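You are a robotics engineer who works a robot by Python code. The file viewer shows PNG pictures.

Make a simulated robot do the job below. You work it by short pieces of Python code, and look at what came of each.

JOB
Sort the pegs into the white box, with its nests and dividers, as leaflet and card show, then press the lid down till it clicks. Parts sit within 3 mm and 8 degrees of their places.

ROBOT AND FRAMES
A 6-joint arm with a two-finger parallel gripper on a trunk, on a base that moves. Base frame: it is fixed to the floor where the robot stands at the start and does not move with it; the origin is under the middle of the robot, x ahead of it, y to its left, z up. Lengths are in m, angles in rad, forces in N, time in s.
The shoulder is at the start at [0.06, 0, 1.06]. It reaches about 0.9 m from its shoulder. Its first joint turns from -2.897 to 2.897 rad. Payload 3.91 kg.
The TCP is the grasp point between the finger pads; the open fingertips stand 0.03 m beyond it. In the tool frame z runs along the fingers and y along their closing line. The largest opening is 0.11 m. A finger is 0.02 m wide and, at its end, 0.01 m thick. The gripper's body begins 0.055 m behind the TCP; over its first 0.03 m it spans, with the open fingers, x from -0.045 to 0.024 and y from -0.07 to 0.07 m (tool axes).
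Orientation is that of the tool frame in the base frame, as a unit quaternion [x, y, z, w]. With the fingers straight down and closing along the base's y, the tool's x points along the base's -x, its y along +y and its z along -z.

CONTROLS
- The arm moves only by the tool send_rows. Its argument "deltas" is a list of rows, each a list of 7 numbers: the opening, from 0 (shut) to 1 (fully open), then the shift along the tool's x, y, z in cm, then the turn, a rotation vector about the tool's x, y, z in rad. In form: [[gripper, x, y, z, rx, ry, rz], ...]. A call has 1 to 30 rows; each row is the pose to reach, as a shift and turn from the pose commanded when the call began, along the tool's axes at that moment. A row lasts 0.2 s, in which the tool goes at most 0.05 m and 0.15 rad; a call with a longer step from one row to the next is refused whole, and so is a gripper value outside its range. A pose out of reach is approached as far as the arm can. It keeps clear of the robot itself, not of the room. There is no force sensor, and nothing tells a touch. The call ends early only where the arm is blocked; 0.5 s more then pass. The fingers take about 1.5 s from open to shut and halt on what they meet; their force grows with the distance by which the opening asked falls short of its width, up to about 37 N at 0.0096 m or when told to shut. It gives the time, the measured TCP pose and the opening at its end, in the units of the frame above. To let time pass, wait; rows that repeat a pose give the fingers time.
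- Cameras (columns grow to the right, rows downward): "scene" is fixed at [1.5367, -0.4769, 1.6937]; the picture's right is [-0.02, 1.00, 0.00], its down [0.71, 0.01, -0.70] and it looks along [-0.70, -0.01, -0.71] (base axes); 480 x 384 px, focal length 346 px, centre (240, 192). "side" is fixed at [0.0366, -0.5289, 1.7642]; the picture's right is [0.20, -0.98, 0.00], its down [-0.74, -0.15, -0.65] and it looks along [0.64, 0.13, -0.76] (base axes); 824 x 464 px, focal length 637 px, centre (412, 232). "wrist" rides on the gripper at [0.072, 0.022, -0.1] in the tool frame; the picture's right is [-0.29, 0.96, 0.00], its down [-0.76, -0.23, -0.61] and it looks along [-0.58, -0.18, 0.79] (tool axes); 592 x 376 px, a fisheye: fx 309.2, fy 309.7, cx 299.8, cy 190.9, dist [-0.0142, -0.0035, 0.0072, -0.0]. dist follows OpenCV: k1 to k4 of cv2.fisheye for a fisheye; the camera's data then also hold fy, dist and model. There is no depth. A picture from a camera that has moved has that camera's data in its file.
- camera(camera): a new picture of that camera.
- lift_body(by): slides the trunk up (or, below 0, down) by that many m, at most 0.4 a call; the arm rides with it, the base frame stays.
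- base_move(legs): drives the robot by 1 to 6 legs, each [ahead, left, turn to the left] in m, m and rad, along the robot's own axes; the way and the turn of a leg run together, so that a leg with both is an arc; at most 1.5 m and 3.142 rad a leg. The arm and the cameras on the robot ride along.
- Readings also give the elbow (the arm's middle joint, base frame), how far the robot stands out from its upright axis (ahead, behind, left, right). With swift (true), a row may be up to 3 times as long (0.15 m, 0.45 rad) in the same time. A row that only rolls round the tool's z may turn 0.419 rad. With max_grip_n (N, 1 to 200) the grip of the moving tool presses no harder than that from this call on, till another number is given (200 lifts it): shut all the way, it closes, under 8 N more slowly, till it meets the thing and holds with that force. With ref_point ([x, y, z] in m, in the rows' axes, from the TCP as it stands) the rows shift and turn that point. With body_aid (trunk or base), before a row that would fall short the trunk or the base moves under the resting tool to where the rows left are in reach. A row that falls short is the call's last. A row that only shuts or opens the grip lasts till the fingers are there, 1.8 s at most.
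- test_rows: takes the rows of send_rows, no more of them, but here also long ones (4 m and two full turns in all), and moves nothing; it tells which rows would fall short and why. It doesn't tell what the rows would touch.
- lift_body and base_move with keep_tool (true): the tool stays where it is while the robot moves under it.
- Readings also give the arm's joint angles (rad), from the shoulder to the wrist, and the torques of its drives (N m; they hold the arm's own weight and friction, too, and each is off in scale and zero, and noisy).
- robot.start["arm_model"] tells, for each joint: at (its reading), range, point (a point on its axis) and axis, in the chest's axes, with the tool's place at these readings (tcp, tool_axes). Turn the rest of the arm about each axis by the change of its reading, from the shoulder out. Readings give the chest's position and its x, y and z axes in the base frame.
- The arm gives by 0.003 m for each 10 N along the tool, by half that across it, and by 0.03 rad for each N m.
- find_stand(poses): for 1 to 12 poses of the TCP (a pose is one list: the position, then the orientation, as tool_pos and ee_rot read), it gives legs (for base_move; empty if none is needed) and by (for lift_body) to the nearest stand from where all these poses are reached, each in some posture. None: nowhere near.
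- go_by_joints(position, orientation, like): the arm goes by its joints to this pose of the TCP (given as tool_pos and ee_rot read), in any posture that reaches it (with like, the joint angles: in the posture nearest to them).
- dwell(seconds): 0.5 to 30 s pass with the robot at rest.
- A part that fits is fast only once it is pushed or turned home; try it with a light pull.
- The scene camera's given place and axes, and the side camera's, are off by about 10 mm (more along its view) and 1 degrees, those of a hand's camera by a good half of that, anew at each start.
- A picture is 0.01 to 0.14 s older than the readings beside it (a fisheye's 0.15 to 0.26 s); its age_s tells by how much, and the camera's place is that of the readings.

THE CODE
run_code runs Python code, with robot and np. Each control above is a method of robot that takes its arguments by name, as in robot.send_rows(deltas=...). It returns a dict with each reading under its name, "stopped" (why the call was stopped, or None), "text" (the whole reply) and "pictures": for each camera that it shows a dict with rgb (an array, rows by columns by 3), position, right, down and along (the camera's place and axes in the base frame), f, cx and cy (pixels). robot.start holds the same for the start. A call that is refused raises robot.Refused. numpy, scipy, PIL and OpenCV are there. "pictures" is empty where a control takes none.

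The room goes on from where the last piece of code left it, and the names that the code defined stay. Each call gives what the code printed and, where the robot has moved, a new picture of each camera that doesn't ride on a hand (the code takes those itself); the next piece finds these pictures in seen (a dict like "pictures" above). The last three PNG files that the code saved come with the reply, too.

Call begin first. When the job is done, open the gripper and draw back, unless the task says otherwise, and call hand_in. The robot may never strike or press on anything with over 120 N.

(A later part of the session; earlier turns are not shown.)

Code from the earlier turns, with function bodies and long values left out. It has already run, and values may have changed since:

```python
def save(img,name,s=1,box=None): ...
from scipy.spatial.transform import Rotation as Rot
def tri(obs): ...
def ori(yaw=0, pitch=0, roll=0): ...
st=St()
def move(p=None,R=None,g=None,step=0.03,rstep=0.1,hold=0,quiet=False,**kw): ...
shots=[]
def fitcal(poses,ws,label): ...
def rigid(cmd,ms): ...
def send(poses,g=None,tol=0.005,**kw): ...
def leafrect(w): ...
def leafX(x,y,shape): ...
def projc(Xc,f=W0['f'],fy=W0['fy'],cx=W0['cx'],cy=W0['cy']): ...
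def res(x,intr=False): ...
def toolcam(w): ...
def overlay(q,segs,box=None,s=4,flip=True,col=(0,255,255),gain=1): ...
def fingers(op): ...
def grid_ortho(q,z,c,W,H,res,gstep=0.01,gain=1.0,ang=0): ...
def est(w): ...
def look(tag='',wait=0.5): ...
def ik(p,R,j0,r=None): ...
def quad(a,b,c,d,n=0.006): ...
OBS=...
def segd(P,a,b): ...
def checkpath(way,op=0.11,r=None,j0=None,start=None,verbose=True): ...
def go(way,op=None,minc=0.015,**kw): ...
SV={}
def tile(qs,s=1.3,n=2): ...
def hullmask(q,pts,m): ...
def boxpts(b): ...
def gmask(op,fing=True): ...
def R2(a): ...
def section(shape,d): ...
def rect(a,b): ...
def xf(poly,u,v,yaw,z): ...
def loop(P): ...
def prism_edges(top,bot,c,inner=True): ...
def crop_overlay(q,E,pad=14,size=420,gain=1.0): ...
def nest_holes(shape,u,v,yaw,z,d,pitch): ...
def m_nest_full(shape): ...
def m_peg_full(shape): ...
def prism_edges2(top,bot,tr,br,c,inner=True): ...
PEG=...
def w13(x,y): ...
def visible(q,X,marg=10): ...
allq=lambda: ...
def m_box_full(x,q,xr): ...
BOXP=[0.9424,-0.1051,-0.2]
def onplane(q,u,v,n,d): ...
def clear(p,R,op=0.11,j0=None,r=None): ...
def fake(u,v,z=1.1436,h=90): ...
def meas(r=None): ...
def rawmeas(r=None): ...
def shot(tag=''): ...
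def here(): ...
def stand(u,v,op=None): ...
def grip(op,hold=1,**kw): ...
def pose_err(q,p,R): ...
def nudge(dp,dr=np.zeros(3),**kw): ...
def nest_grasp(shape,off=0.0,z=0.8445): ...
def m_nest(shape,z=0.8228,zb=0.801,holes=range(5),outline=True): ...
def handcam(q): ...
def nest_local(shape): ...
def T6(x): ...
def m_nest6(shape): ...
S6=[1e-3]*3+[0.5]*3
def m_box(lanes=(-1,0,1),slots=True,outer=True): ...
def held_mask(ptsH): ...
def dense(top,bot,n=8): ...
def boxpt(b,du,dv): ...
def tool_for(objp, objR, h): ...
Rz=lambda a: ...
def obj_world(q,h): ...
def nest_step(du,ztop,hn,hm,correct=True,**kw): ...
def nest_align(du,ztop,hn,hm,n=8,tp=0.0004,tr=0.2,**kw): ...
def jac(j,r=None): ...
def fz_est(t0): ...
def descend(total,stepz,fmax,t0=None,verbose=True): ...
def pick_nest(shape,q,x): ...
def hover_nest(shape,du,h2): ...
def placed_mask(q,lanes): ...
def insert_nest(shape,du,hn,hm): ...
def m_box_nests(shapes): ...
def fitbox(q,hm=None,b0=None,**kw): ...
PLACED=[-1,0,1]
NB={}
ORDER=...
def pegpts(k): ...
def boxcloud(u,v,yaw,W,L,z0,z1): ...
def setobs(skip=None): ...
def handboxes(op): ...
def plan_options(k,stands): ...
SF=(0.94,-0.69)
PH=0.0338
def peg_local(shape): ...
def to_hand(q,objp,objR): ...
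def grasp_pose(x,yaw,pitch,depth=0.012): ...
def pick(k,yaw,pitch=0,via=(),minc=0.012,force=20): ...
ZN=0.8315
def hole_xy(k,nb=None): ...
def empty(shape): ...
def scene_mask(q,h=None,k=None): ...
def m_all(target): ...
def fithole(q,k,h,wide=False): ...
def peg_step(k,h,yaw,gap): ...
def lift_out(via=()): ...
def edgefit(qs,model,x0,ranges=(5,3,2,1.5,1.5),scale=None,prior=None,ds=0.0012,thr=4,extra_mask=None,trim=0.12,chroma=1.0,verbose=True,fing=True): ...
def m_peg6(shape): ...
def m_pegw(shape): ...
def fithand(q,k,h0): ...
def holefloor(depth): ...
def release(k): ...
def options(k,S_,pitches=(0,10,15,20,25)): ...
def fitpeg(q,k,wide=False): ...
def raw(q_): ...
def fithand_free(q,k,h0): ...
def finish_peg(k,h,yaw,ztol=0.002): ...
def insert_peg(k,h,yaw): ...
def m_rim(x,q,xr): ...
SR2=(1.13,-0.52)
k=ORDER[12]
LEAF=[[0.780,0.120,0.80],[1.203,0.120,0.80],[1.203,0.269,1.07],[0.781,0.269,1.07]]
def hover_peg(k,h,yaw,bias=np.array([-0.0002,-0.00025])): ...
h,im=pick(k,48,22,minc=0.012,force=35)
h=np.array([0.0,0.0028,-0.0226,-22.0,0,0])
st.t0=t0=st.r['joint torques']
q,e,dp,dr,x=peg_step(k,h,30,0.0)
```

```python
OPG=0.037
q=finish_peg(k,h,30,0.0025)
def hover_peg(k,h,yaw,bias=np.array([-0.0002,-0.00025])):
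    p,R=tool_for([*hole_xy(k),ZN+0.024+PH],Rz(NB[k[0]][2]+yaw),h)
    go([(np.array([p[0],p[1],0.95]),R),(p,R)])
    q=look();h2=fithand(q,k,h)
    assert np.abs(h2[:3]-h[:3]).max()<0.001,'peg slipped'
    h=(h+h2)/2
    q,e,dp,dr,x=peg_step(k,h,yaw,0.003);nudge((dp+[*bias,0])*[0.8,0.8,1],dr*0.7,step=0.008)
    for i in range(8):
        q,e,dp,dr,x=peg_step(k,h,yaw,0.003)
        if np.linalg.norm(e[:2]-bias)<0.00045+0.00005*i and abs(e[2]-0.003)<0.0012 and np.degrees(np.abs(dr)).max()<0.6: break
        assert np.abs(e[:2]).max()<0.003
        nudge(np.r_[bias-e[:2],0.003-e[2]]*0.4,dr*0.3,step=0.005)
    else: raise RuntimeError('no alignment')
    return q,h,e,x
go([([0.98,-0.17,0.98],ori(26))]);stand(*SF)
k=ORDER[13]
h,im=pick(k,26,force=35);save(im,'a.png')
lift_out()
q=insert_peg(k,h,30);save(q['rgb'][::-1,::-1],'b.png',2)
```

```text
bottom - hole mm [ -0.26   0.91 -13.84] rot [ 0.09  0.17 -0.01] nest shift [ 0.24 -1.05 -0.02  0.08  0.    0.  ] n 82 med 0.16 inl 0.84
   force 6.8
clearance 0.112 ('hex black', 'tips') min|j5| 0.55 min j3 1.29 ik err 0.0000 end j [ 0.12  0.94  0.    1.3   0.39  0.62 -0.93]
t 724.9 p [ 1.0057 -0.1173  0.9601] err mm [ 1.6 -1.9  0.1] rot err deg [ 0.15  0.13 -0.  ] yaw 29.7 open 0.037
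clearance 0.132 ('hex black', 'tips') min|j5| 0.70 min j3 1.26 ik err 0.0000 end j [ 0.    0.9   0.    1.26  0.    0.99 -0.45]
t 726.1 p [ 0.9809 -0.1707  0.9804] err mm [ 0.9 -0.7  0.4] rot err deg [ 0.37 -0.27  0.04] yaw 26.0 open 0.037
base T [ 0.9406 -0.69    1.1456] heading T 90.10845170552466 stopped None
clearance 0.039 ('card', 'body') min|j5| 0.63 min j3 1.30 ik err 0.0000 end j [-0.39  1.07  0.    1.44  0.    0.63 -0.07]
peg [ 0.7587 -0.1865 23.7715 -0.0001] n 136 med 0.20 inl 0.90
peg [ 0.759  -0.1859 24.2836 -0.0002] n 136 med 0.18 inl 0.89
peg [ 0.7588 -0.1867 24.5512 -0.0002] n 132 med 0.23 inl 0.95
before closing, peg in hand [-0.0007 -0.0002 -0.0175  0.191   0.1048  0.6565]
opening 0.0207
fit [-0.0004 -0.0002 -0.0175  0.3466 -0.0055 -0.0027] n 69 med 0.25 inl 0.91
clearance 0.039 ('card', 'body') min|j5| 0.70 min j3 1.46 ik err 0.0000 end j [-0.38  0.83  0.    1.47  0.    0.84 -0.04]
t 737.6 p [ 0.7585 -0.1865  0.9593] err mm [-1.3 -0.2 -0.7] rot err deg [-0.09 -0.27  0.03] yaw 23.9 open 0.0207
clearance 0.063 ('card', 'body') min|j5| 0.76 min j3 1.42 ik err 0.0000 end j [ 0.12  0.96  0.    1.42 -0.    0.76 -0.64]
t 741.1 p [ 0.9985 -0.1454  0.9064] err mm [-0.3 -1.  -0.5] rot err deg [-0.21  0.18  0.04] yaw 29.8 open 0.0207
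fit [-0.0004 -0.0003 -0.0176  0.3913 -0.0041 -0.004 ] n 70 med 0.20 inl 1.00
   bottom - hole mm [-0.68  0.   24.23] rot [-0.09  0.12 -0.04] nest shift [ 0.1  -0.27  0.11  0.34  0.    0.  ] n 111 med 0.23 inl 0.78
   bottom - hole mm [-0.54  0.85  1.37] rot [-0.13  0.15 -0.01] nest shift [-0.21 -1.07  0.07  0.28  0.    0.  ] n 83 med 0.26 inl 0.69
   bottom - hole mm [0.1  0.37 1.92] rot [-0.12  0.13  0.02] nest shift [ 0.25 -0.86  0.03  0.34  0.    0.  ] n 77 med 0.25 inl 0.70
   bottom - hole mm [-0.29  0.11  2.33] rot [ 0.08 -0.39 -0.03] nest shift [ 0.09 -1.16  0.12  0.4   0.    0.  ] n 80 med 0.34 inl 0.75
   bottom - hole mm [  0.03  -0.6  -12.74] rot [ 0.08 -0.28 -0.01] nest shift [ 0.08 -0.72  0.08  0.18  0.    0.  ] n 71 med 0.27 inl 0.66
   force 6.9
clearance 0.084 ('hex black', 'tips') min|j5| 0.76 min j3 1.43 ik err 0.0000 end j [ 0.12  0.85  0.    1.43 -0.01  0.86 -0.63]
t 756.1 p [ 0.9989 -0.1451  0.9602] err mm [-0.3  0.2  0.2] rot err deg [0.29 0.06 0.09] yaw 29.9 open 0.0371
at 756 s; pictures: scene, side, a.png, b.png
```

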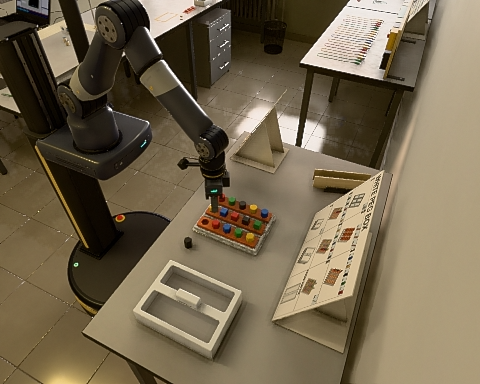

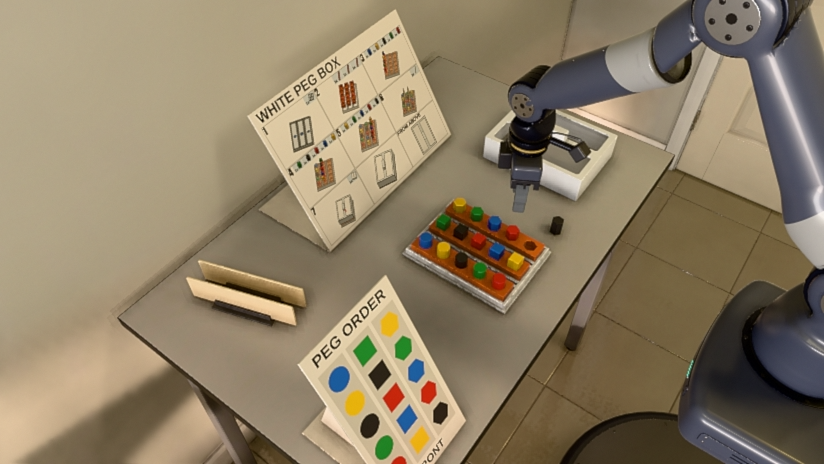

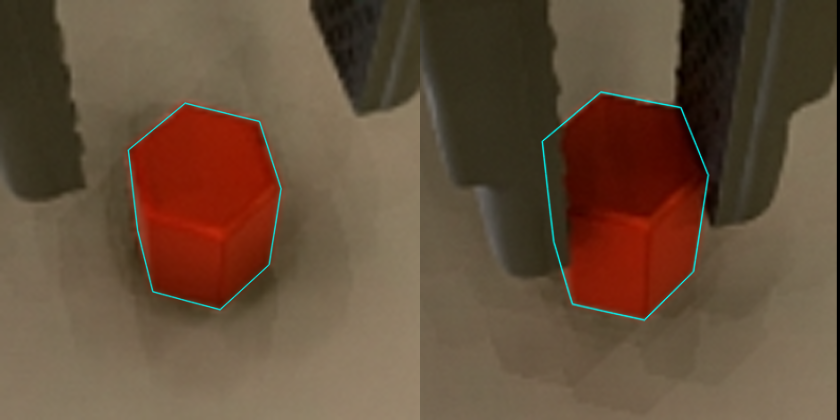

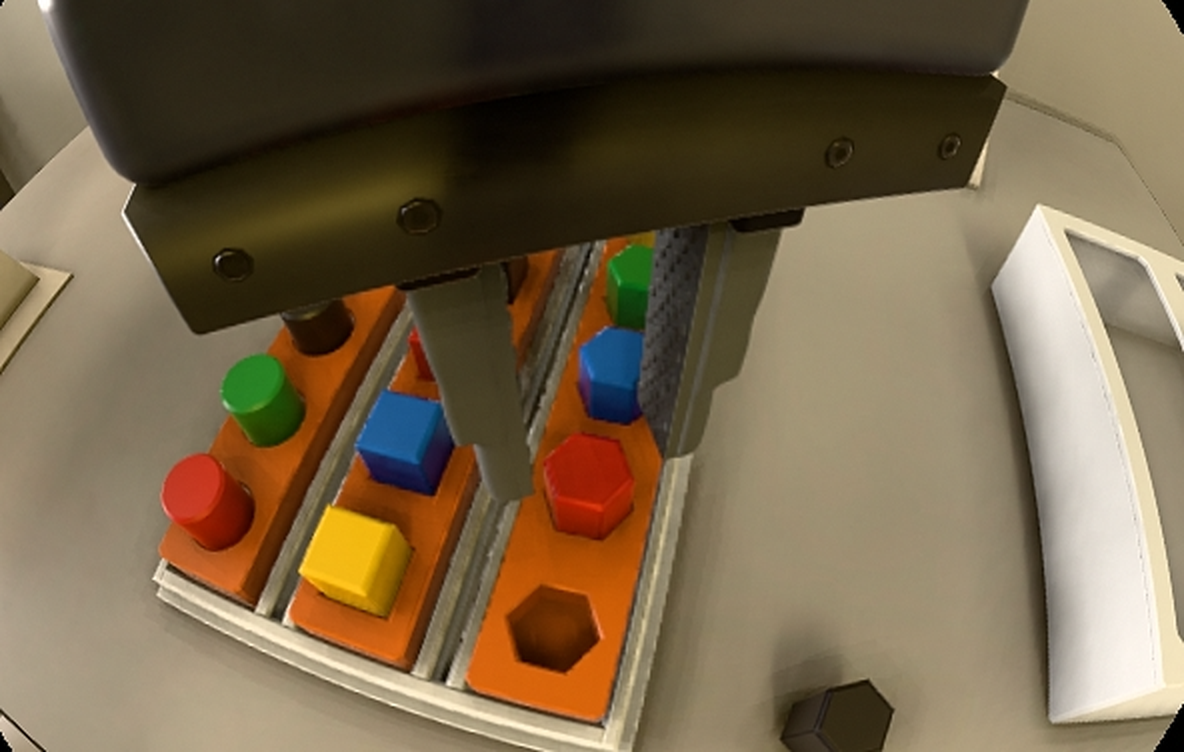

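```python
k=ORDER[14];qc=shots[-1]['q']
c,ny,zn,x=fithole(qc,k,None);print(c,x,edgefit.q)
def seg(uc,v,z,half): return np.array([[[uc-half,v,z],[uc+half,v,z]]])
EXTRA=[]
for uc,v,z,half in [(0.9988,-0.2058,0.831,0.015),(0.9435,-0.2058,0.831,0.015),(0.97,-0.2077,0.8194,0.04)]:
    mm=lambda y,q,yr,uc=uc,v=v,z=z,half=half: seg(uc,v+y[0],z,half)+[x[0],x[1],x[3]]
    y=edgefit([qc],mm,[0.0],ranges=(2.5,1.5,1.5),ds=0.001)
    if edgefit.q[0]>10 and edgefit.q[2]>0.8: EXTRA.append(seg(uc,v+y[0],z,half))
m_all0=m_all
def m_all(target):
    m0=m_all0(target)
    return lambda x,q,xr: np.concatenate([m0(x,q,xr)]+[E+[x[0],x[1],x[3]] for E in EXTRA])
save(overlay(qc,m_all('hex')(x,qc,x),(220,0,480,170),5),'c.png')
h,im=pick(k,-12,force=35);save(im,'a.png')
lift_out()
q=insert_peg(k,h,30);save(q['rgb'][::-1,::-1],'b.png',2)
```

```text
[ 0.9987 -0.1861] [-0.     -0.0012  0.1624  0.0003  0.      0.    ] (86, 0.2690322714706469, 0.7674418604651163)
fit [-0.0018] n 30 med 0.06 inl 1.00
fit [-0.0016] n 27 med 0.03 inl 1.00
fit [-0.0003] n 40 med 0.19 inl 0.97
clearance 0.058 ('lid', 'body') min|j5| 0.57 min j3 1.46 ik err 0.0000 end j [ 0.33  1.04  0.    1.53  0.    0.57 -0.12]
peg [  1.0858  -0.1977 -12.5129  -0.0002] n 126 med 0.23 inl 0.90
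peg [  1.0858  -0.1975 -11.9869  -0.0002] n 127 med 0.20 inl 0.91
peg [  1.0855  -0.1975 -12.1104  -0.0002] n 123 med 0.22 inl 0.92
before closing, peg in hand [-0.0004  0.0005 -0.0178 -0.1522 -0.2726  0.3566]
opening 0.0209
fit [-0.0003  0.0002 -0.0178 -0.0941 -0.008   0.0003] n 70 med 0.16 inl 0.97
clearance 0.074 ('lid', 'tips') min|j5| 0.64 min j3 1.55 ik err 0.0000 end j [ 0.33  0.79  0.    1.56 -0.    0.79 -0.11]
t 765.4 p [ 1.0867 -0.1975  0.9603] err mm [ 0.4 -0.   0.3] rot err deg [-0.02 -0.09 -0.22] yaw -12.5 open 0.0209
clearance 0.113 ('lid', 'tips') min|j5| 0.66 min j3 1.57 ik err 0.0000 end j [ 0.13  0.9   0.    1.58  0.    0.66 -0.65]
t 768.4 p [ 0.9988 -0.1853  0.9071] err mm [-0.1 -0.3 -0. ] rot err deg [ 0.03  0.01 -0.04] yaw 29.7 open 0.0209
fit [-0.0003  0.0001 -0.0178  0.0381 -0.0118  0.002 ] n 69 med 0.25 inl 0.93
   bottom - hole mm [-0.79  0.08 24.2 ] rot [ 0.03  0.05 -0.17] nest shift [ 0.28 -0.44  0.13  0.14  0.    0.  ] n 126 med 0.51 inl 0.66
   bottom - hole mm [-0.06 -0.19  1.87] rot [ 0.01  0.08 -0.11] nest shift [ 0.12 -0.05  0.09  0.16  0.    0.  ] n 94 med 0.59 inl 0.66
   bottom - hole mm [  0.39  -0.26 -13.68] rot [ 0.07  0.07 -0.02] nest shift [-0.03 -0.28  0.    0.15  0.    0.  ] n 85 med 0.47 inl 0.71
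   force 11.0
clearance 0.157 ('lid', 'tips') min|j5| 0.67 min j3 1.58 ik err 0.0000 end j [ 0.13  0.78  0.    1.58  0.    0.78 -0.66]
t 781.1 p [ 0.9992 -0.1855  0.9595] err mm [-0.1 -0.3 -0.5] rot err deg [-0.02  0.06 -0.19] yaw 29.7 open 0.0367
at 781 s; pictures: scene, side, c.png, a.png, b.png
```

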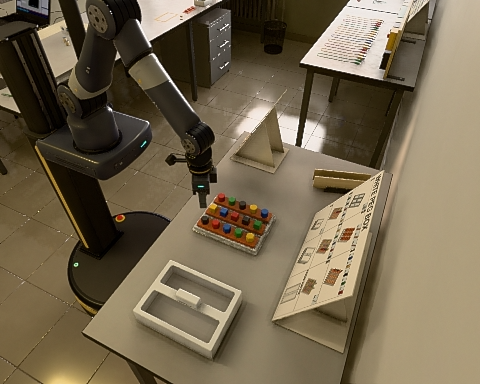

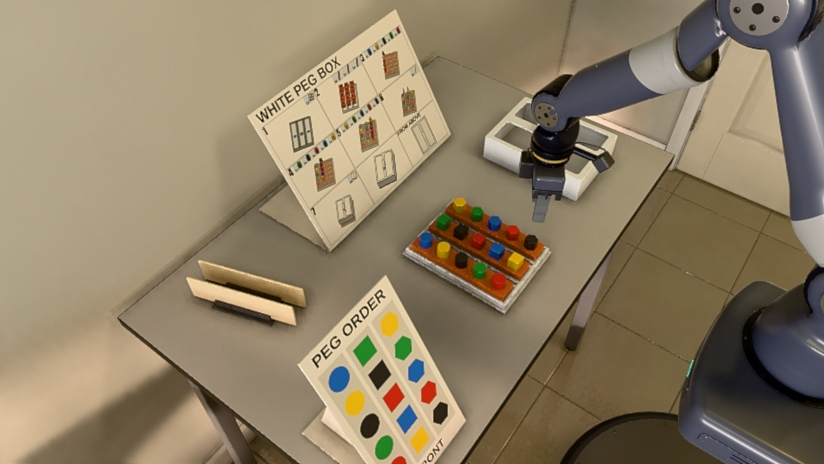

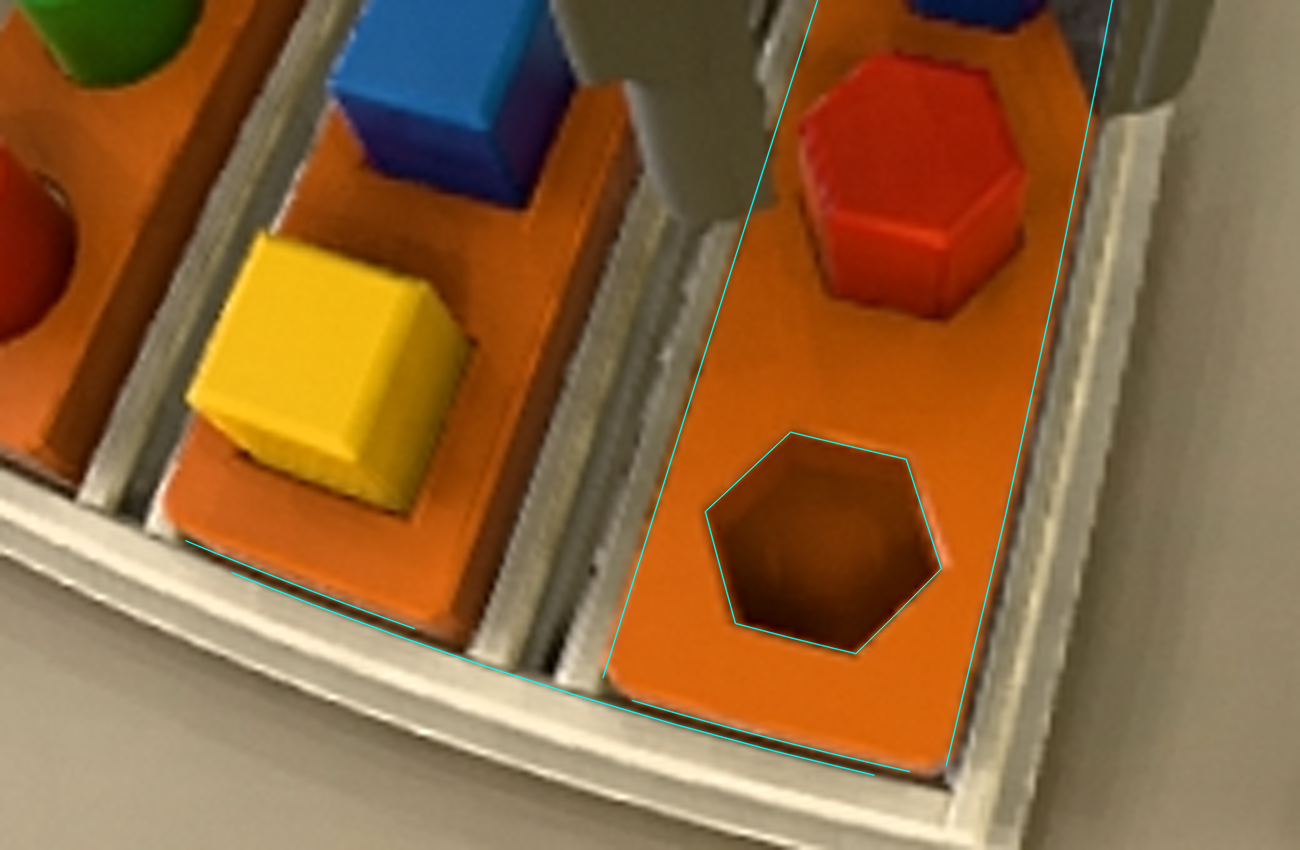

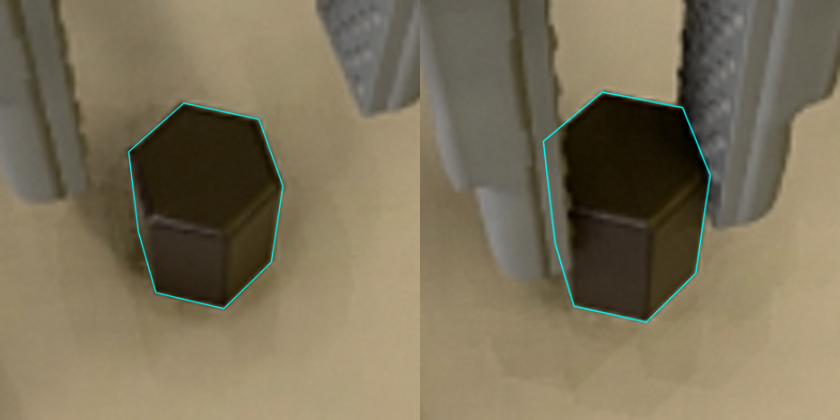

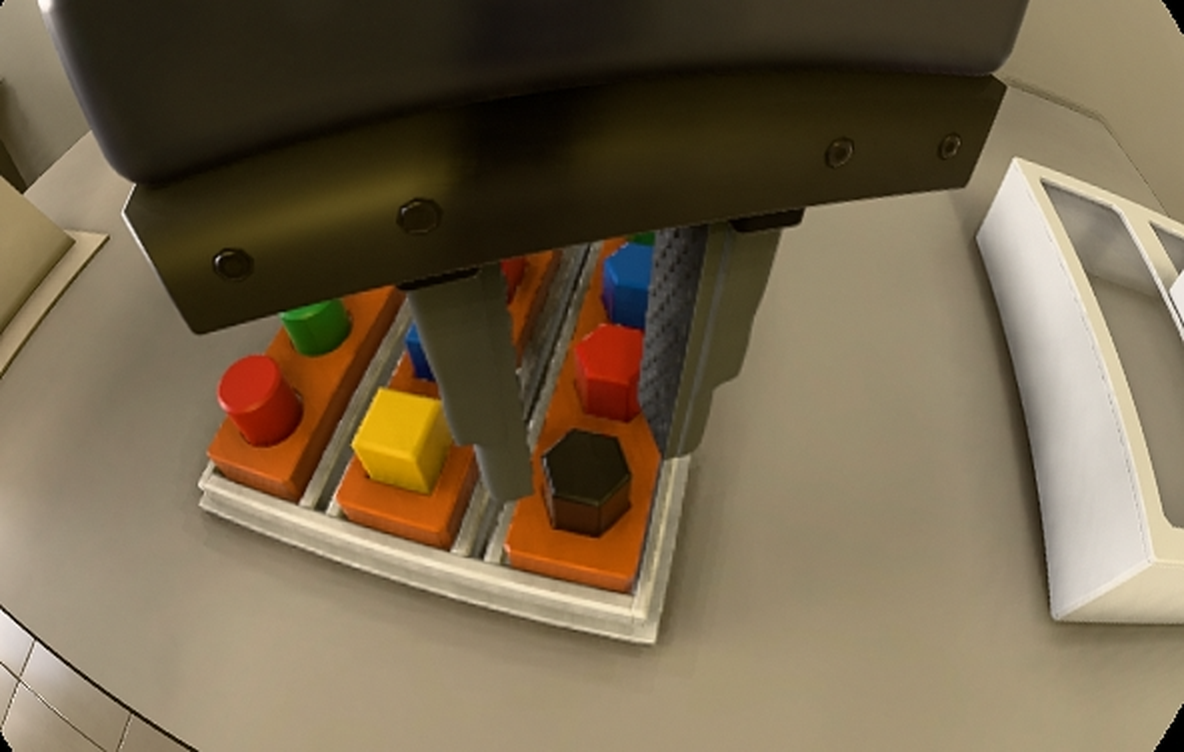

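```python
m_all=m_all0
qs=[]
for p,R in [([0.937,-0.12,0.93],ori(0)),([0.993,-0.12,0.93],ori(0))]:
    go([(p,R)],g=1.0);qs.append(look('slots'))
SLQ=qs
save(tile(qs,1.4),'a.png')
go([([0.96,-0.22,0.98],ori(0))]);stand(0.78,-0.50)
DV=[]
for way in [[([0.80,0.0,0.98],ori(20)),([0.63,0.13,0.96],ori(18))],[([0.62,0.14,0.95],ori(80))],[([0.58,0.14,0.95],ori(-55))]]:
    go(way);DV.append(look('div'))
save(tile(DV,1.4),'b.png')
```

```text
clearance 0.177 ('lid', 'tips') min|j5| 0.79 min j3 1.34 ik err 0.0000 end j [-0.    0.95  0.    1.34  0.    0.85  0.01]
t 782.8 p [ 0.9362 -0.1202  0.9289] err mm [-0.8 -0.2 -1.1] rot err deg [ 0.1   0.04 -0.23] yaw -0.2 open 0.11
clearance 0.130 ('lid', 'tips') min|j5| 0.85 min j3 1.33 ik err 0.0000 end j [ 0.11  0.95  0.    1.33  0.    0.85 -0.1 ]
t 784.1 p [ 0.9929 -0.1202  0.9292] err mm [-0.1 -0.2 -0.8] rot err deg [0.16 0.2  0.06] yaw 0.1 open 0.11
clearance 0.138 ('lid', 'tips') min|j5| 0.76 min j3 1.41 ik err 0.0000 end j [ 0.05  0.66  0.    1.72  0.    0.76 -0.05]
t 785.9 p [ 0.9594 -0.2215  0.9792] err mm [-0.6 -1.5 -0.8] rot err deg [ 0.26  0.07 -0.09] yaw -0.1 open 0.11
base T [ 0.781  -0.4997  1.144 ] heading T 90.11085410768436 stopped None
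clearance 0.064 ('divA', 'tips') min|j5| 0.78 min j3 0.98 ik err 0.0000 end j [-0.26  1.07  0.    0.98  0.    1.09 -0.06]
t 792.0 p [0.6286 0.1289 0.9606] err mm [-1.4 -1.1  0.6] rot err deg [-0.08 -0.06  0.05] yaw 18.1 open 0.11
clearance 0.054 ('divA', 'tips') min|j5| 1.09 min j3 0.92 ik err 0.0000 end j [-0.27  1.11  0.    0.92  0.    1.11 -1.13]
t 795.1 p [0.6196 0.1401 0.9517] err mm [-0.4  0.1  1.7] rot err deg [-0.07 -0.23 -0.02] yaw 80.0 open 0.11
clearance 0.054 ('divA', 'tips') min|j5| 1.11 min j3 0.85 ik err 0.0000 end j [-0.33  1.15  0.    0.85  0.    1.14  1.29]
t 800.8 p [0.5801 0.1398 0.9508] err mm [ 0.1 -0.2  0.8] rot err deg [-0.01  0.08 -0.26] yaw -55.3 open 0.11
at 801 s; pictures: scene, side, a.png, b.png
```

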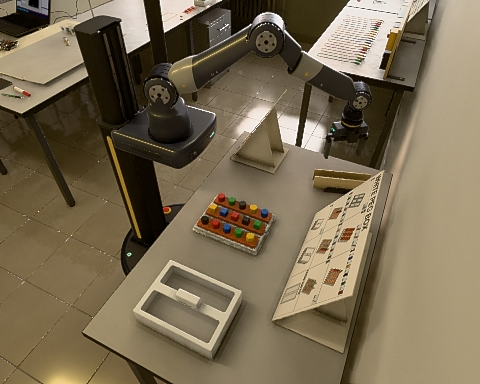

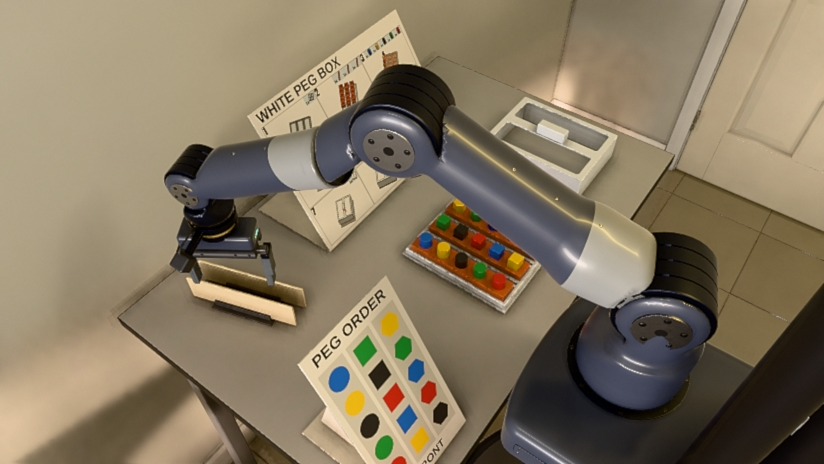

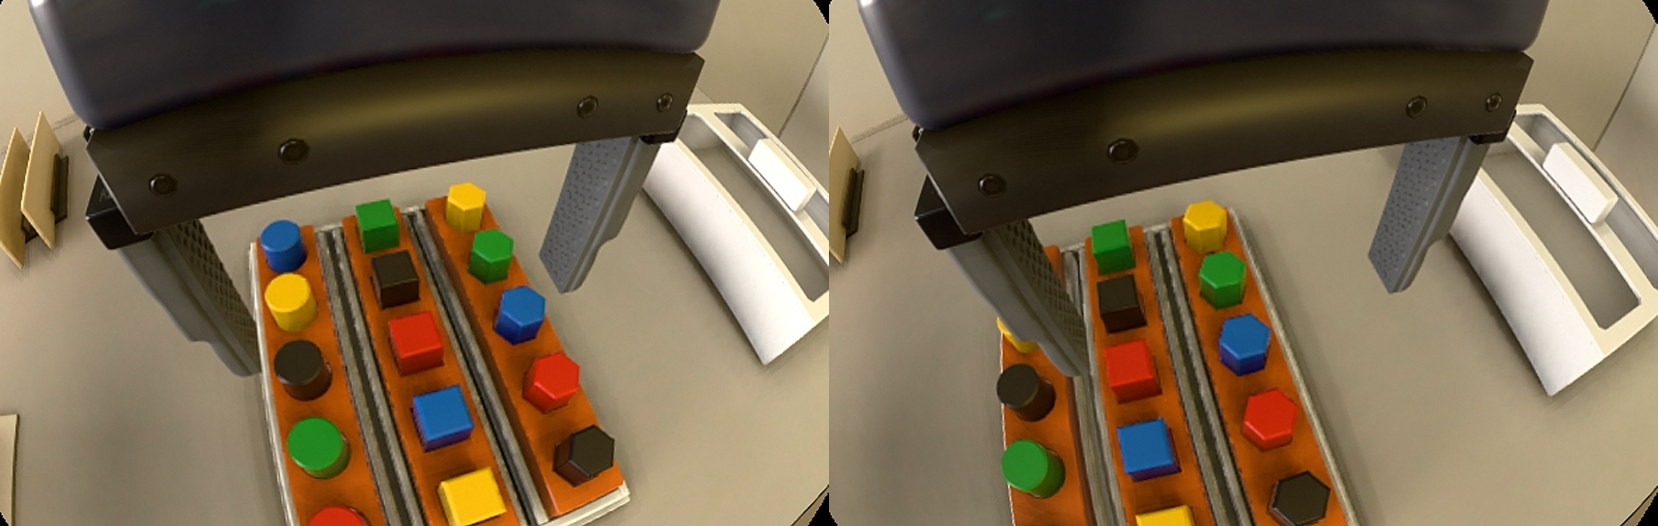

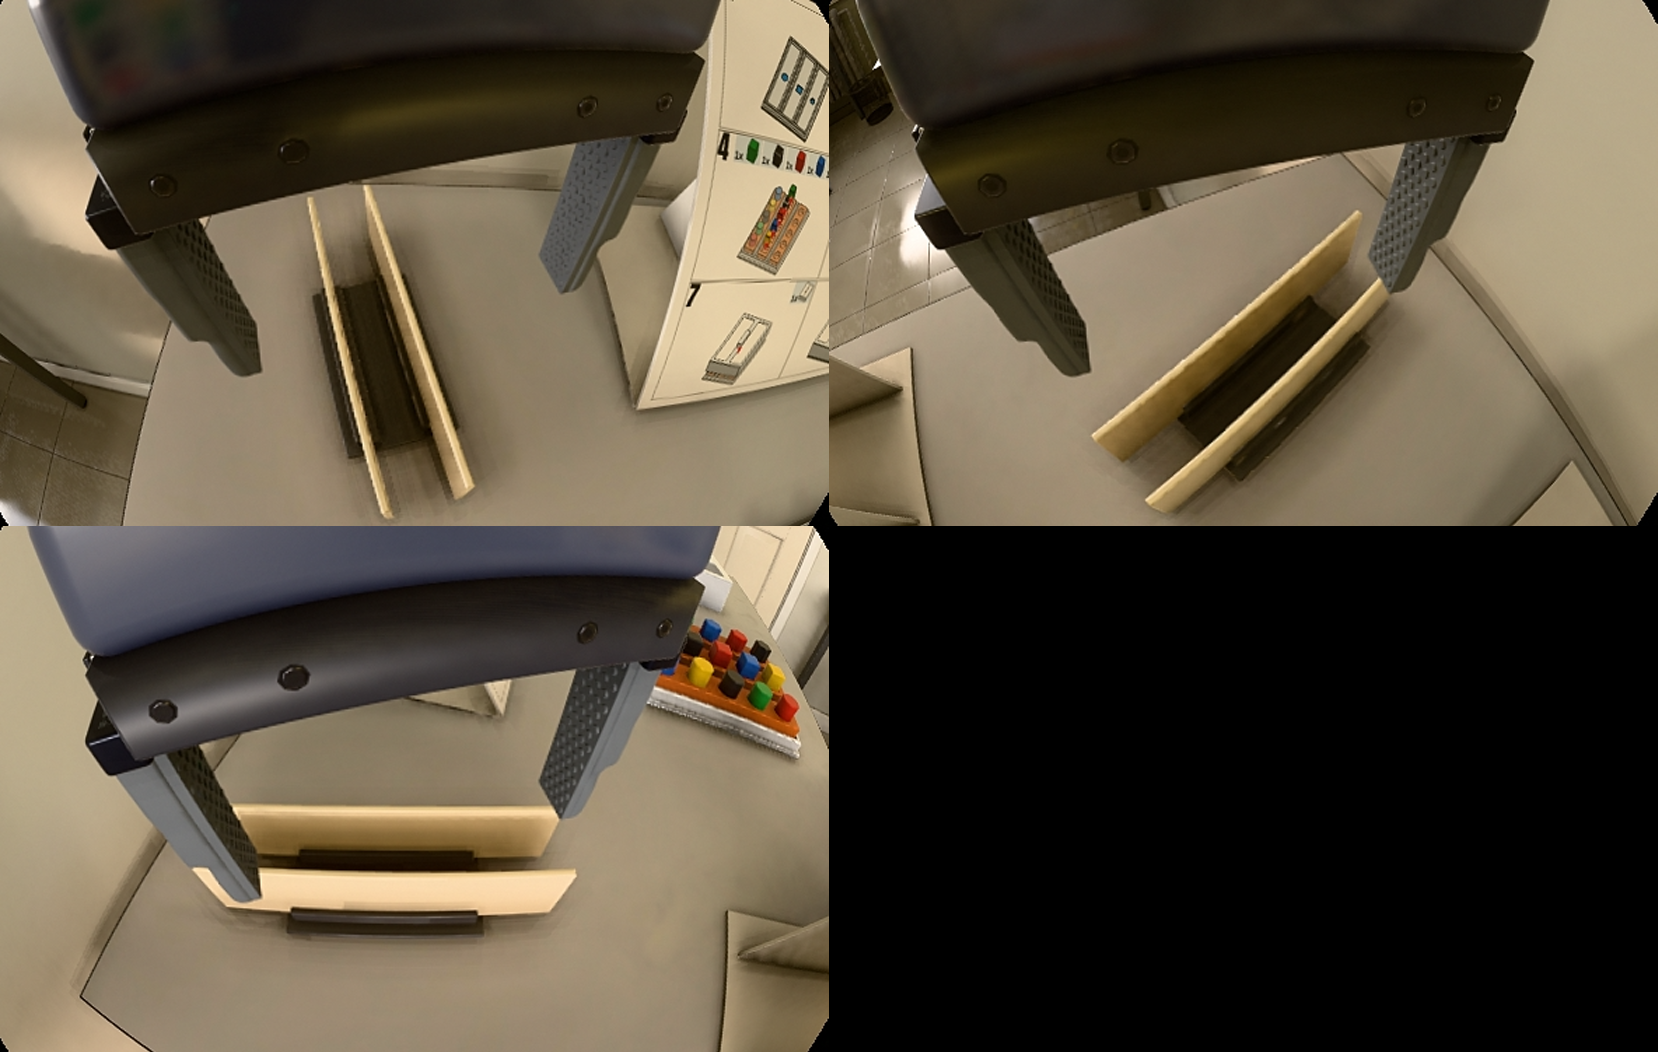

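```python
def w14(x,y): return (591-x/1.4,375-y/1.4)
print('A near top',tri([(DV[0],*w14(388,517)),(DV[1],*w14(1093-829,436)),(DV[2],*w14(576,873-526))]))
print('A far top',tri([(DV[0],*w14(310,198)),(DV[1],*w14(1358-829,211)),(DV[2],*w14(192,869-526))]))
print('B near top',tri([(DV[0],*w14(471,487)),(DV[1],*w14(1147-829,501))]))
print('B far top',tri([(DV[0],*w14(367,186)),(SV['l5'],*w13(1155-770,177))]))
print('A near bot',tri([(DV[1],*w14(1124-829,461)),(DV[2],*w14(548,912-526))]))
def div_pts(x):
    u,v,yaw,zt,t,L,H,lean=x
    R=Rz(yaw)@Rot.from_euler('y',lean,degrees=True).as_matrix();s=rect(t,L)
    return xf(s,0,0,0,0)@R.T+[u,v,zt],xf(s,0,0,0,-H)@R.T+[u,v,zt]
def m_div(x,q,xr):
    E=prism_edges2(*div_pts(x),*div_pts(xr),q['position'],False)
    # leave out the middle of the bottom edges, which the rack hides
    out=[]
    Er=prism_edges2(*div_pts(xr),*div_pts(xr),q['position'],False)
    for e,er in zip(E,Er):
        if er[:,2].max()<0.83 and np.linalg.norm(er[0]-er[1])>0.1: out+=[[e[0],e[0]+(e[1]-e[0])*0.18],[e[1]+(e[0]-e[1])*0.18,e[1]]]
        else: out.append(e)
    return np.array(out)
dq=DV+[SV['l5']]
DIV={}
for n,x0 in (('A',[0.589,0.159,18,0.860,0.004,0.204,0.052,0]),('B',[0.627,0.171,18,0.860,0.004,0.204,0.052,0])):
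    DIV[n]=edgefit(dq,m_div,x0,ranges=(6,4,2.5,1.5,1.5),scale=[1e-3,1e-3,0.5,1e-3,1e-3,1e-3,1e-3,0.5],ds=0.001)
save(np.vstack([np.hstack([crop_overlay(q,list(m_div(DIV['A'],q,DIV['A']))+list(m_div(DIV['B'],q,DIV['B'])),10,800) for q in dq[i:i+2]]) for i in (0,2)]),'a.png')
```

```text
A near top (array([0.6194, 0.0624, 0.8592]), [0.0014, 0.0015, 0.0002])
A far top (array([0.5558, 0.2574, 0.8585]), [0.0008, 0.0005, 0.0006])
B near top (array([0.6573, 0.076 , 0.8619]), [0.0002, 0.0002])
B far top (array([0.595 , 0.2698, 0.8586]), [0.0, 0.0])
A near bot (array([0.6197, 0.0629, 0.8025]), [0.0015, 0.0015])
fit [ 0.588   0.16   17.8997  0.8597  0.004   0.2035  0.0527 -0.3315] n 716 med 0.21 inl 0.91
fit [ 0.626   0.1726 17.8767  0.8587  0.0044  0.2044  0.0513 -0.2623] n 660 med 0.23 inl 0.87
at 801 s; pictures: a.png
```

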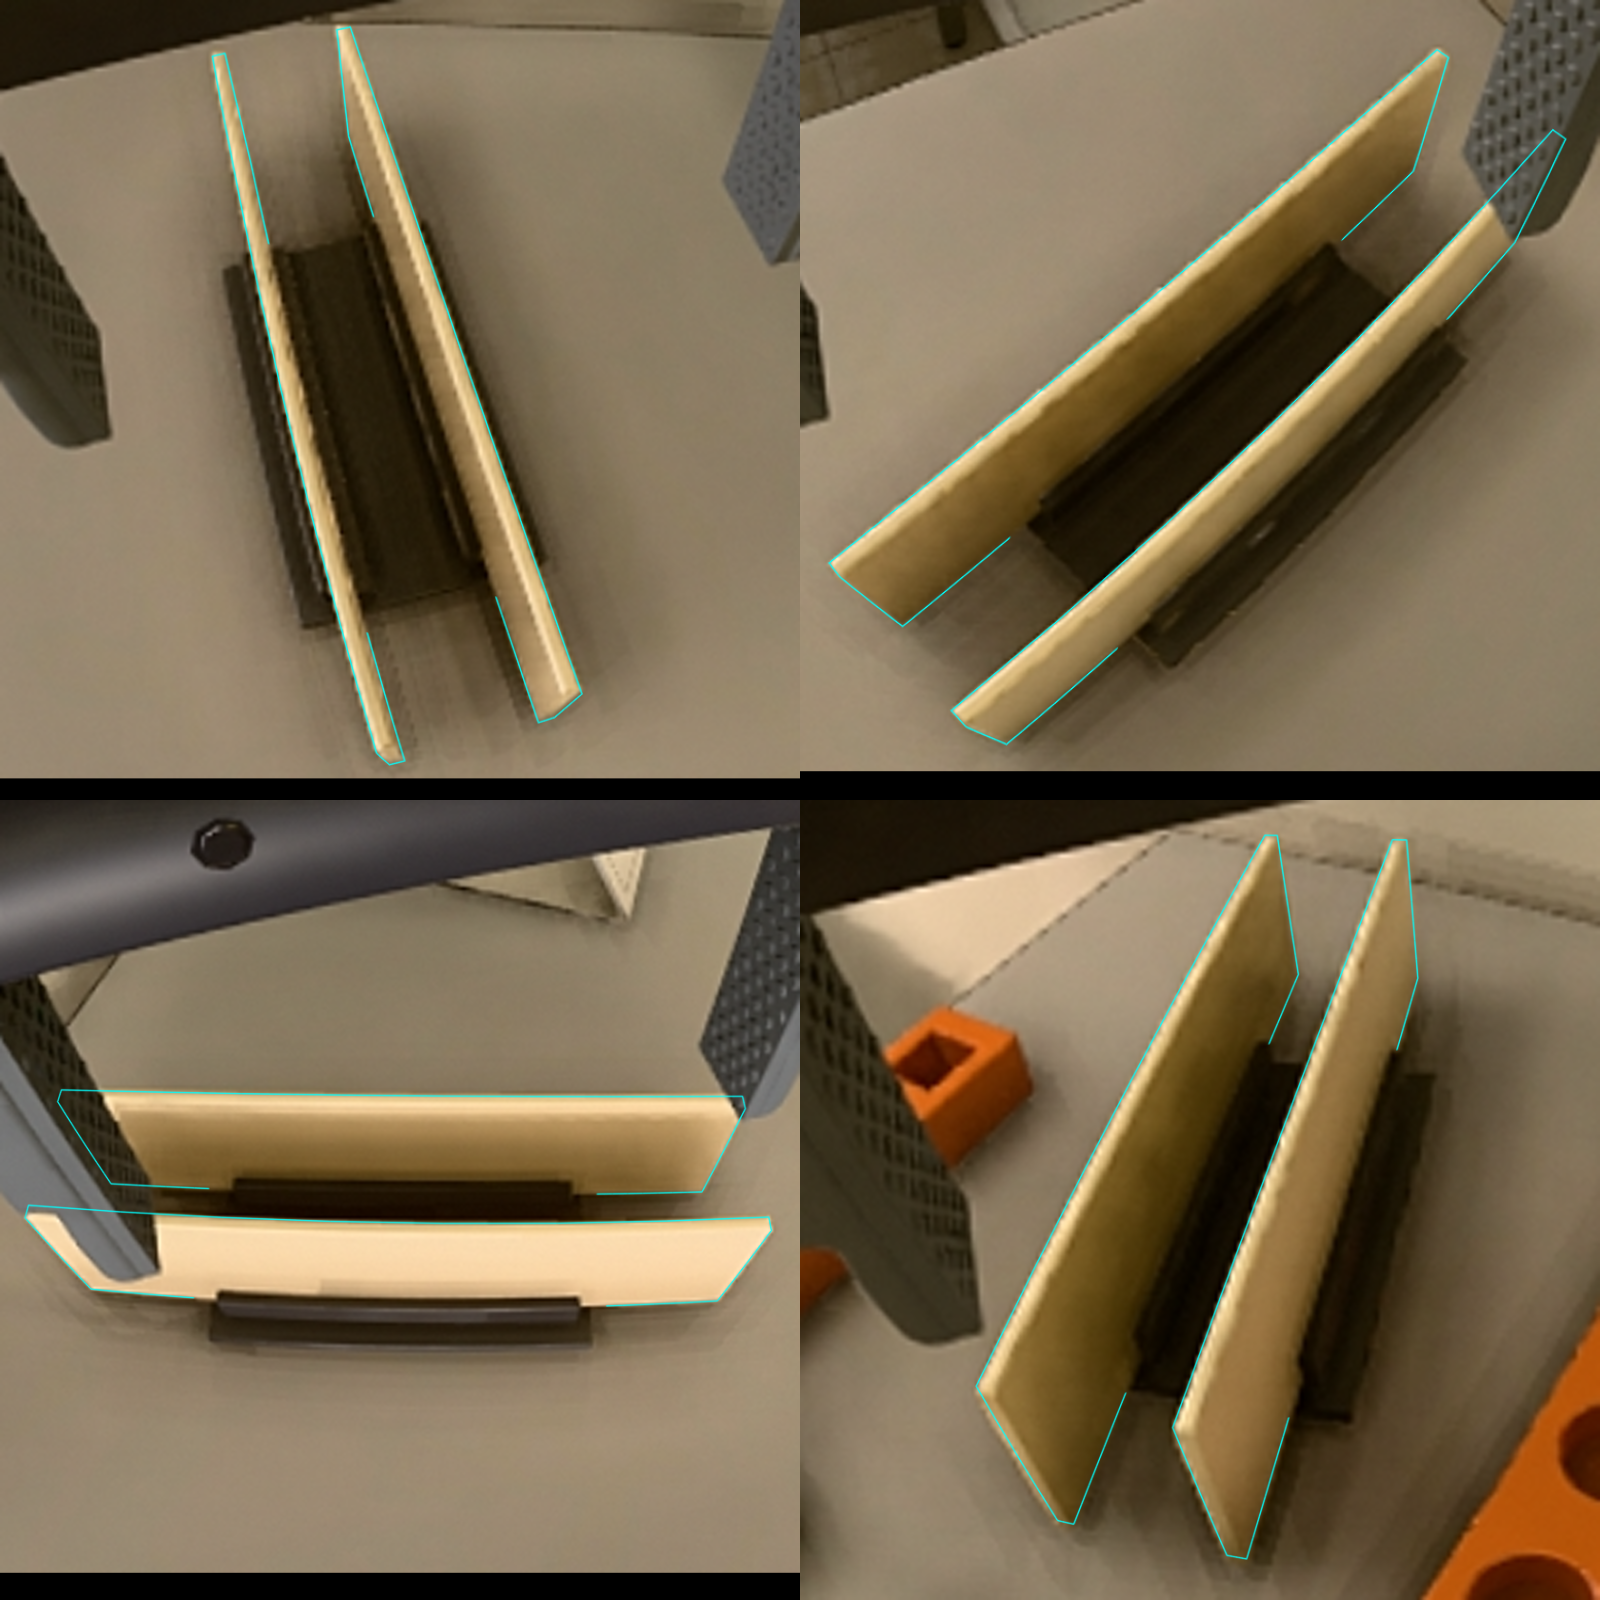

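```python
DT,DL,DH=0.0041,0.2037,0.0523
def div_local(): s=rect(DT,DL);return xf(s,0,0,0,0),xf(s,0,0,0,-DH)
def m_div6(x,q,xr):
    top,bot=div_local();f=T6(x);g=T6(xr);return prism_edges2(f(top),f(bot),g(top),g(bot),q['position'],False)
def fitdiv(q,n):
    d=DIV[n];m=lambda x,q,xr:m_div([x[0],x[1],x[2],x[3],DT,DL,DH,x[4]],q,[xr[0],xr[1],xr[2],xr[3],DT,DL,DH,xr[4]])
    x=edgefit([q],m,[d[0],d[1],d[2],0.8593,d[7]],ranges=(4,2.5,1.5,1.5),scale=[1e-3,1e-3,0.5,1e-3,0.5],prior=[0.01,0.01,3,0.0002,0.3],ds=0.001)
    return x
def pick_div(n,via):
    OBS.pop('div'+n);x=np.array([*DIV[n][:3],0.8593,0])
    def gp(x): return np.array([*boxpt(x,0.0004,-0.06),x[3]+0.016]),ori(x[2])
    p,R=gp(x);grip(0.018)
    way=via+[(p+[0,0,0.08],R),(p+[0,0,0.026],R)]
    assert checkpath(way+[(p,R)],0.018)[0]>0.012
    for a,b in way: move(a,b,quiet=True)
    q=look();x=fitdiv(q,n);p,R=gp(x);assert np.abs(x[:2]-DIV[n][:2]).max()<0.003
    dp,dr=pose_err(q,p,R);nudge(dp*[0.8,0.8,1],dr*0.7,step=0.008)
    q=look();x=fitdiv(q,n);h0=to_hand(q,np.array([x[0],x[1],x[3]]),Rz(x[2]));print('in hand before closing',h0)
    assert abs(h0[0])<0.002
    print('opening',grip(0.0,max_grip_n=200))
    t0=st.r['joint torques']
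    for i in range(3):
        nudge([0,0,0.008],step=0.004);print('   pull',fz_est(t0))
        assert fz_est(t0)>-8
    h0[0]=-0.0003;h0[4]=0;h0[5]=0
    nudge([0,0,0.05],step=0.015)
    q=look();h=fitdivhand(q,h0)
    return q,h0,h
def fitdivhand(q,h0): return edgefit([handcam(q)],m_div6,h0,scale=S6,ranges=(3,2,1.5,1.5),prior=[0.0003,0.002,0.0003,0.3,0.1,0.2],ds=0.0008)
q,h0,h=pick_div('B',[])
save(overlay(handcam(q),m_div6(h,handcam(q),h),(180,0,420,230),5),'a.png')
```

```text
clearance 0.016 ('divA', 'fingers') min|j5| 0.90 min j3 0.89 ik err 0.0000 end j [-0.24  1.18  0.    1.06  0.    0.9  -0.07]
fit [ 0.6264  0.1721 17.8265  0.8593 -0.238 ] n 93 med 0.11 inl 1.00
fit [ 0.6263  0.1735 18.0094  0.8593 -0.1493] n 94 med 0.12 inl 1.00
in hand before closing [ 0.      0.0605 -0.0176 -0.0547  0.0608  0.0873]
opening 0.0027
   pull -0.9258285283833124
   pull -0.186089847048598
   pull -0.3332635441431557
fit [-0.0004  0.0602 -0.0176  0.1002 -0.0167 -0.0149] n 58 med 0.14 inl 0.93
at 813 s; pictures: scene, side, a.png
```

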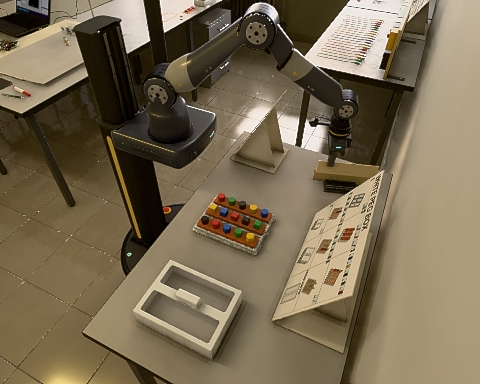

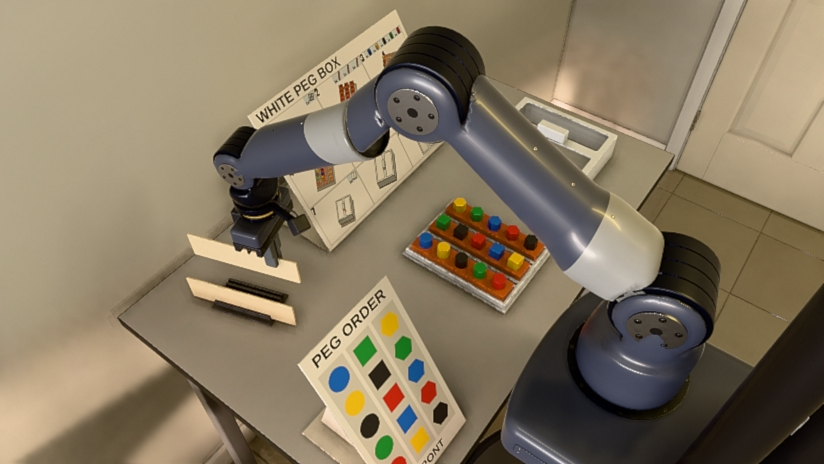

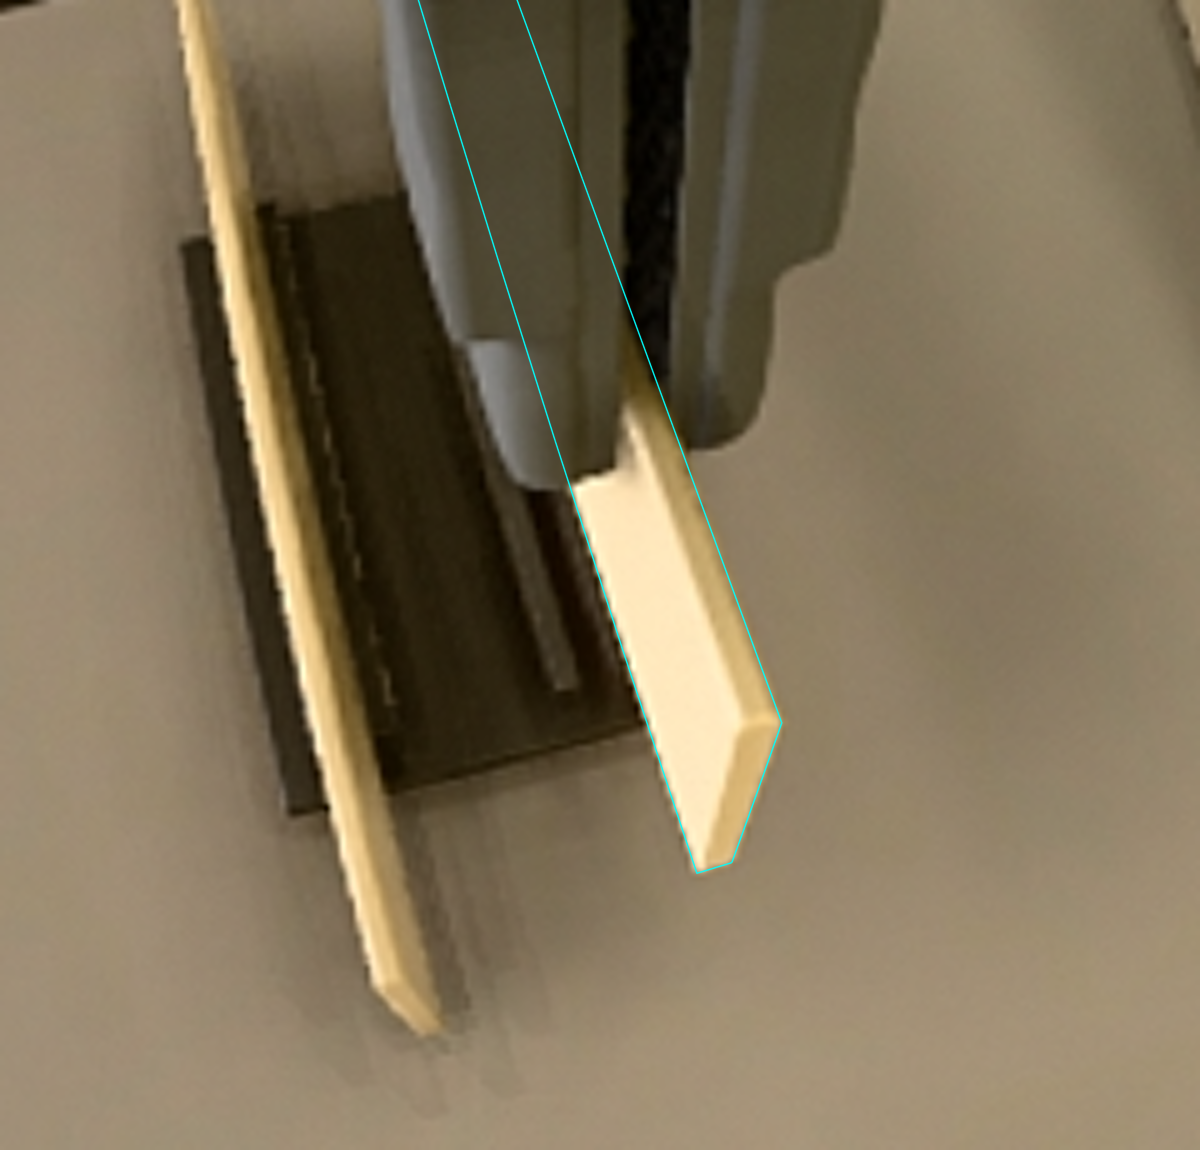

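```python
hd=h.copy()
go([([0.66,0.09,0.97],ori(18)),([0.73,0.01,0.97],ori(18)),([0.79,-0.05,0.97],ori(10)),([0.83,-0.08,0.97],ori(0))],step=0.02)
stand(*SF)
def m_slots(slots=(-1,1),front=True,outer=True):
    def m(x,q,xr):
        u,v,yaw=x[:3];z=0.8194+x[3];E=[]
        for kk in slots: E+=loop(xf(rect(0.0048,0.2049)+[0.028*kk,0],u,v,yaw,z))[1::2]
        if front: E+=[tuple(xf(np.array([[-0.075,-0.10245],[0.075,-0.10245]]),u,v,yaw,z))]
        if outer: E+=loop(xf(rect(0.1631,0.2191),u,v,yaw,z))[1:]
        return E
    return m
for q_ in SLQ:
    b=edgefit([q_],m_slots(front=False,outer=False),BOXP+[0],scale=[1e-3,1e-3,0.5,1e-3],ranges=(2,1.5,1.5),ds=0.002,extra_mask=lambda q:placed_mask(q,PLACED)|scene_mask(q),prior=[0.01,0.0001,2,0.0003])
p,R=tool_for([*boxpt(BOXP,0.028,0),0.8205+DH+0.04],Rz(BOXP[2]),hd)
go([([p[0],p[1],0.97],R),(p,R)],step=0.02)
q=look();h2=fitdivhand(q,hd)
p,R=tool_for([*boxpt(BOXP,0.028,0),0.8205+DH+0.012],Rz(BOXP[2]),h2)
dp,dr=pose_err(q,p,R);nudge(dp,dr,step=0.008)
q=look();h2=fitdivhand(q,h2)
def divmask(q,h):
    top,bot=div_local();m=np.zeros((376,592),np.uint8);hullmask(handcam(q),T6(h)(dense(top,bot,12)),m);return m
def fitslots(q,h,extra=None,**kw):
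    m=placed_mask(q,PLACED)|scene_mask(q)|divmask(q,h)|(extra if extra is not None else 0)
    return edgefit([q],m_slots(**kw),BOXP+[0],scale=[1e-3,1e-3,0.5,1e-3],ranges=(2.5,1.5,1.5),ds=0.001,extra_mask=lambda q:m,prior=[0.003,0.003,0.2,0.0003])
b=fitslots(q,h2)
save(overlay(q,m_slots()(b,q,b),(170,0,470,240),5,gain=1.2),'a.png')
save(overlay(q,[],(170,0,470,240),5,gain=1.2),'b.png')
```

```text
clearance 0.051 ('card', 'cam') min|j5| 0.65 min j3 1.14 ik err 0.0000 end j [ 0.14  0.61  0.    1.88  0.    0.65 -0.14]
t 819.0 p [ 0.83   -0.08    0.9698] err mm [-0.   0.  -0.2] rot err deg [-0.   -0.24 -0.29] yaw -0.3 open 0.0027
base T [ 0.9412 -0.6915  1.1448] heading T 90.15447130491245 stopped None
fit [ 0.9425 -0.1051 -0.2468  0.0005] n 140 med 0.25 inl 0.89
fit [ 0.9422 -0.1051 -0.1265  0.0001] n 103 med 0.23 inl 0.87
clearance 0.198 ('lid', 'body') min|j5| 0.68 min j3 1.51 ik err 0.0000 end j [ 0.07  0.87  0.    1.52  0.    0.75 -0.06]
t 823.6 p [ 0.9718 -0.1653  0.9305] err mm [ 1.2  0.1 -0. ] rot err deg [ 0.1  -0.26  0.05] yaw -0.1 open 0.0027
fit [-0.0005  0.0601 -0.0176  0.1261  0.0187  0.0233] n 58 med 0.14 inl 1.00
fit [-0.0004  0.0602 -0.0176  0.066  -0.009   0.0298] n 58 med 0.10 inl 1.00
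fit [ 0.9426 -0.1049 -0.1615  0.    ] n 83 med 0.22 inl 0.80
at 826 s; pictures: scene, side, a.png, b.png
```

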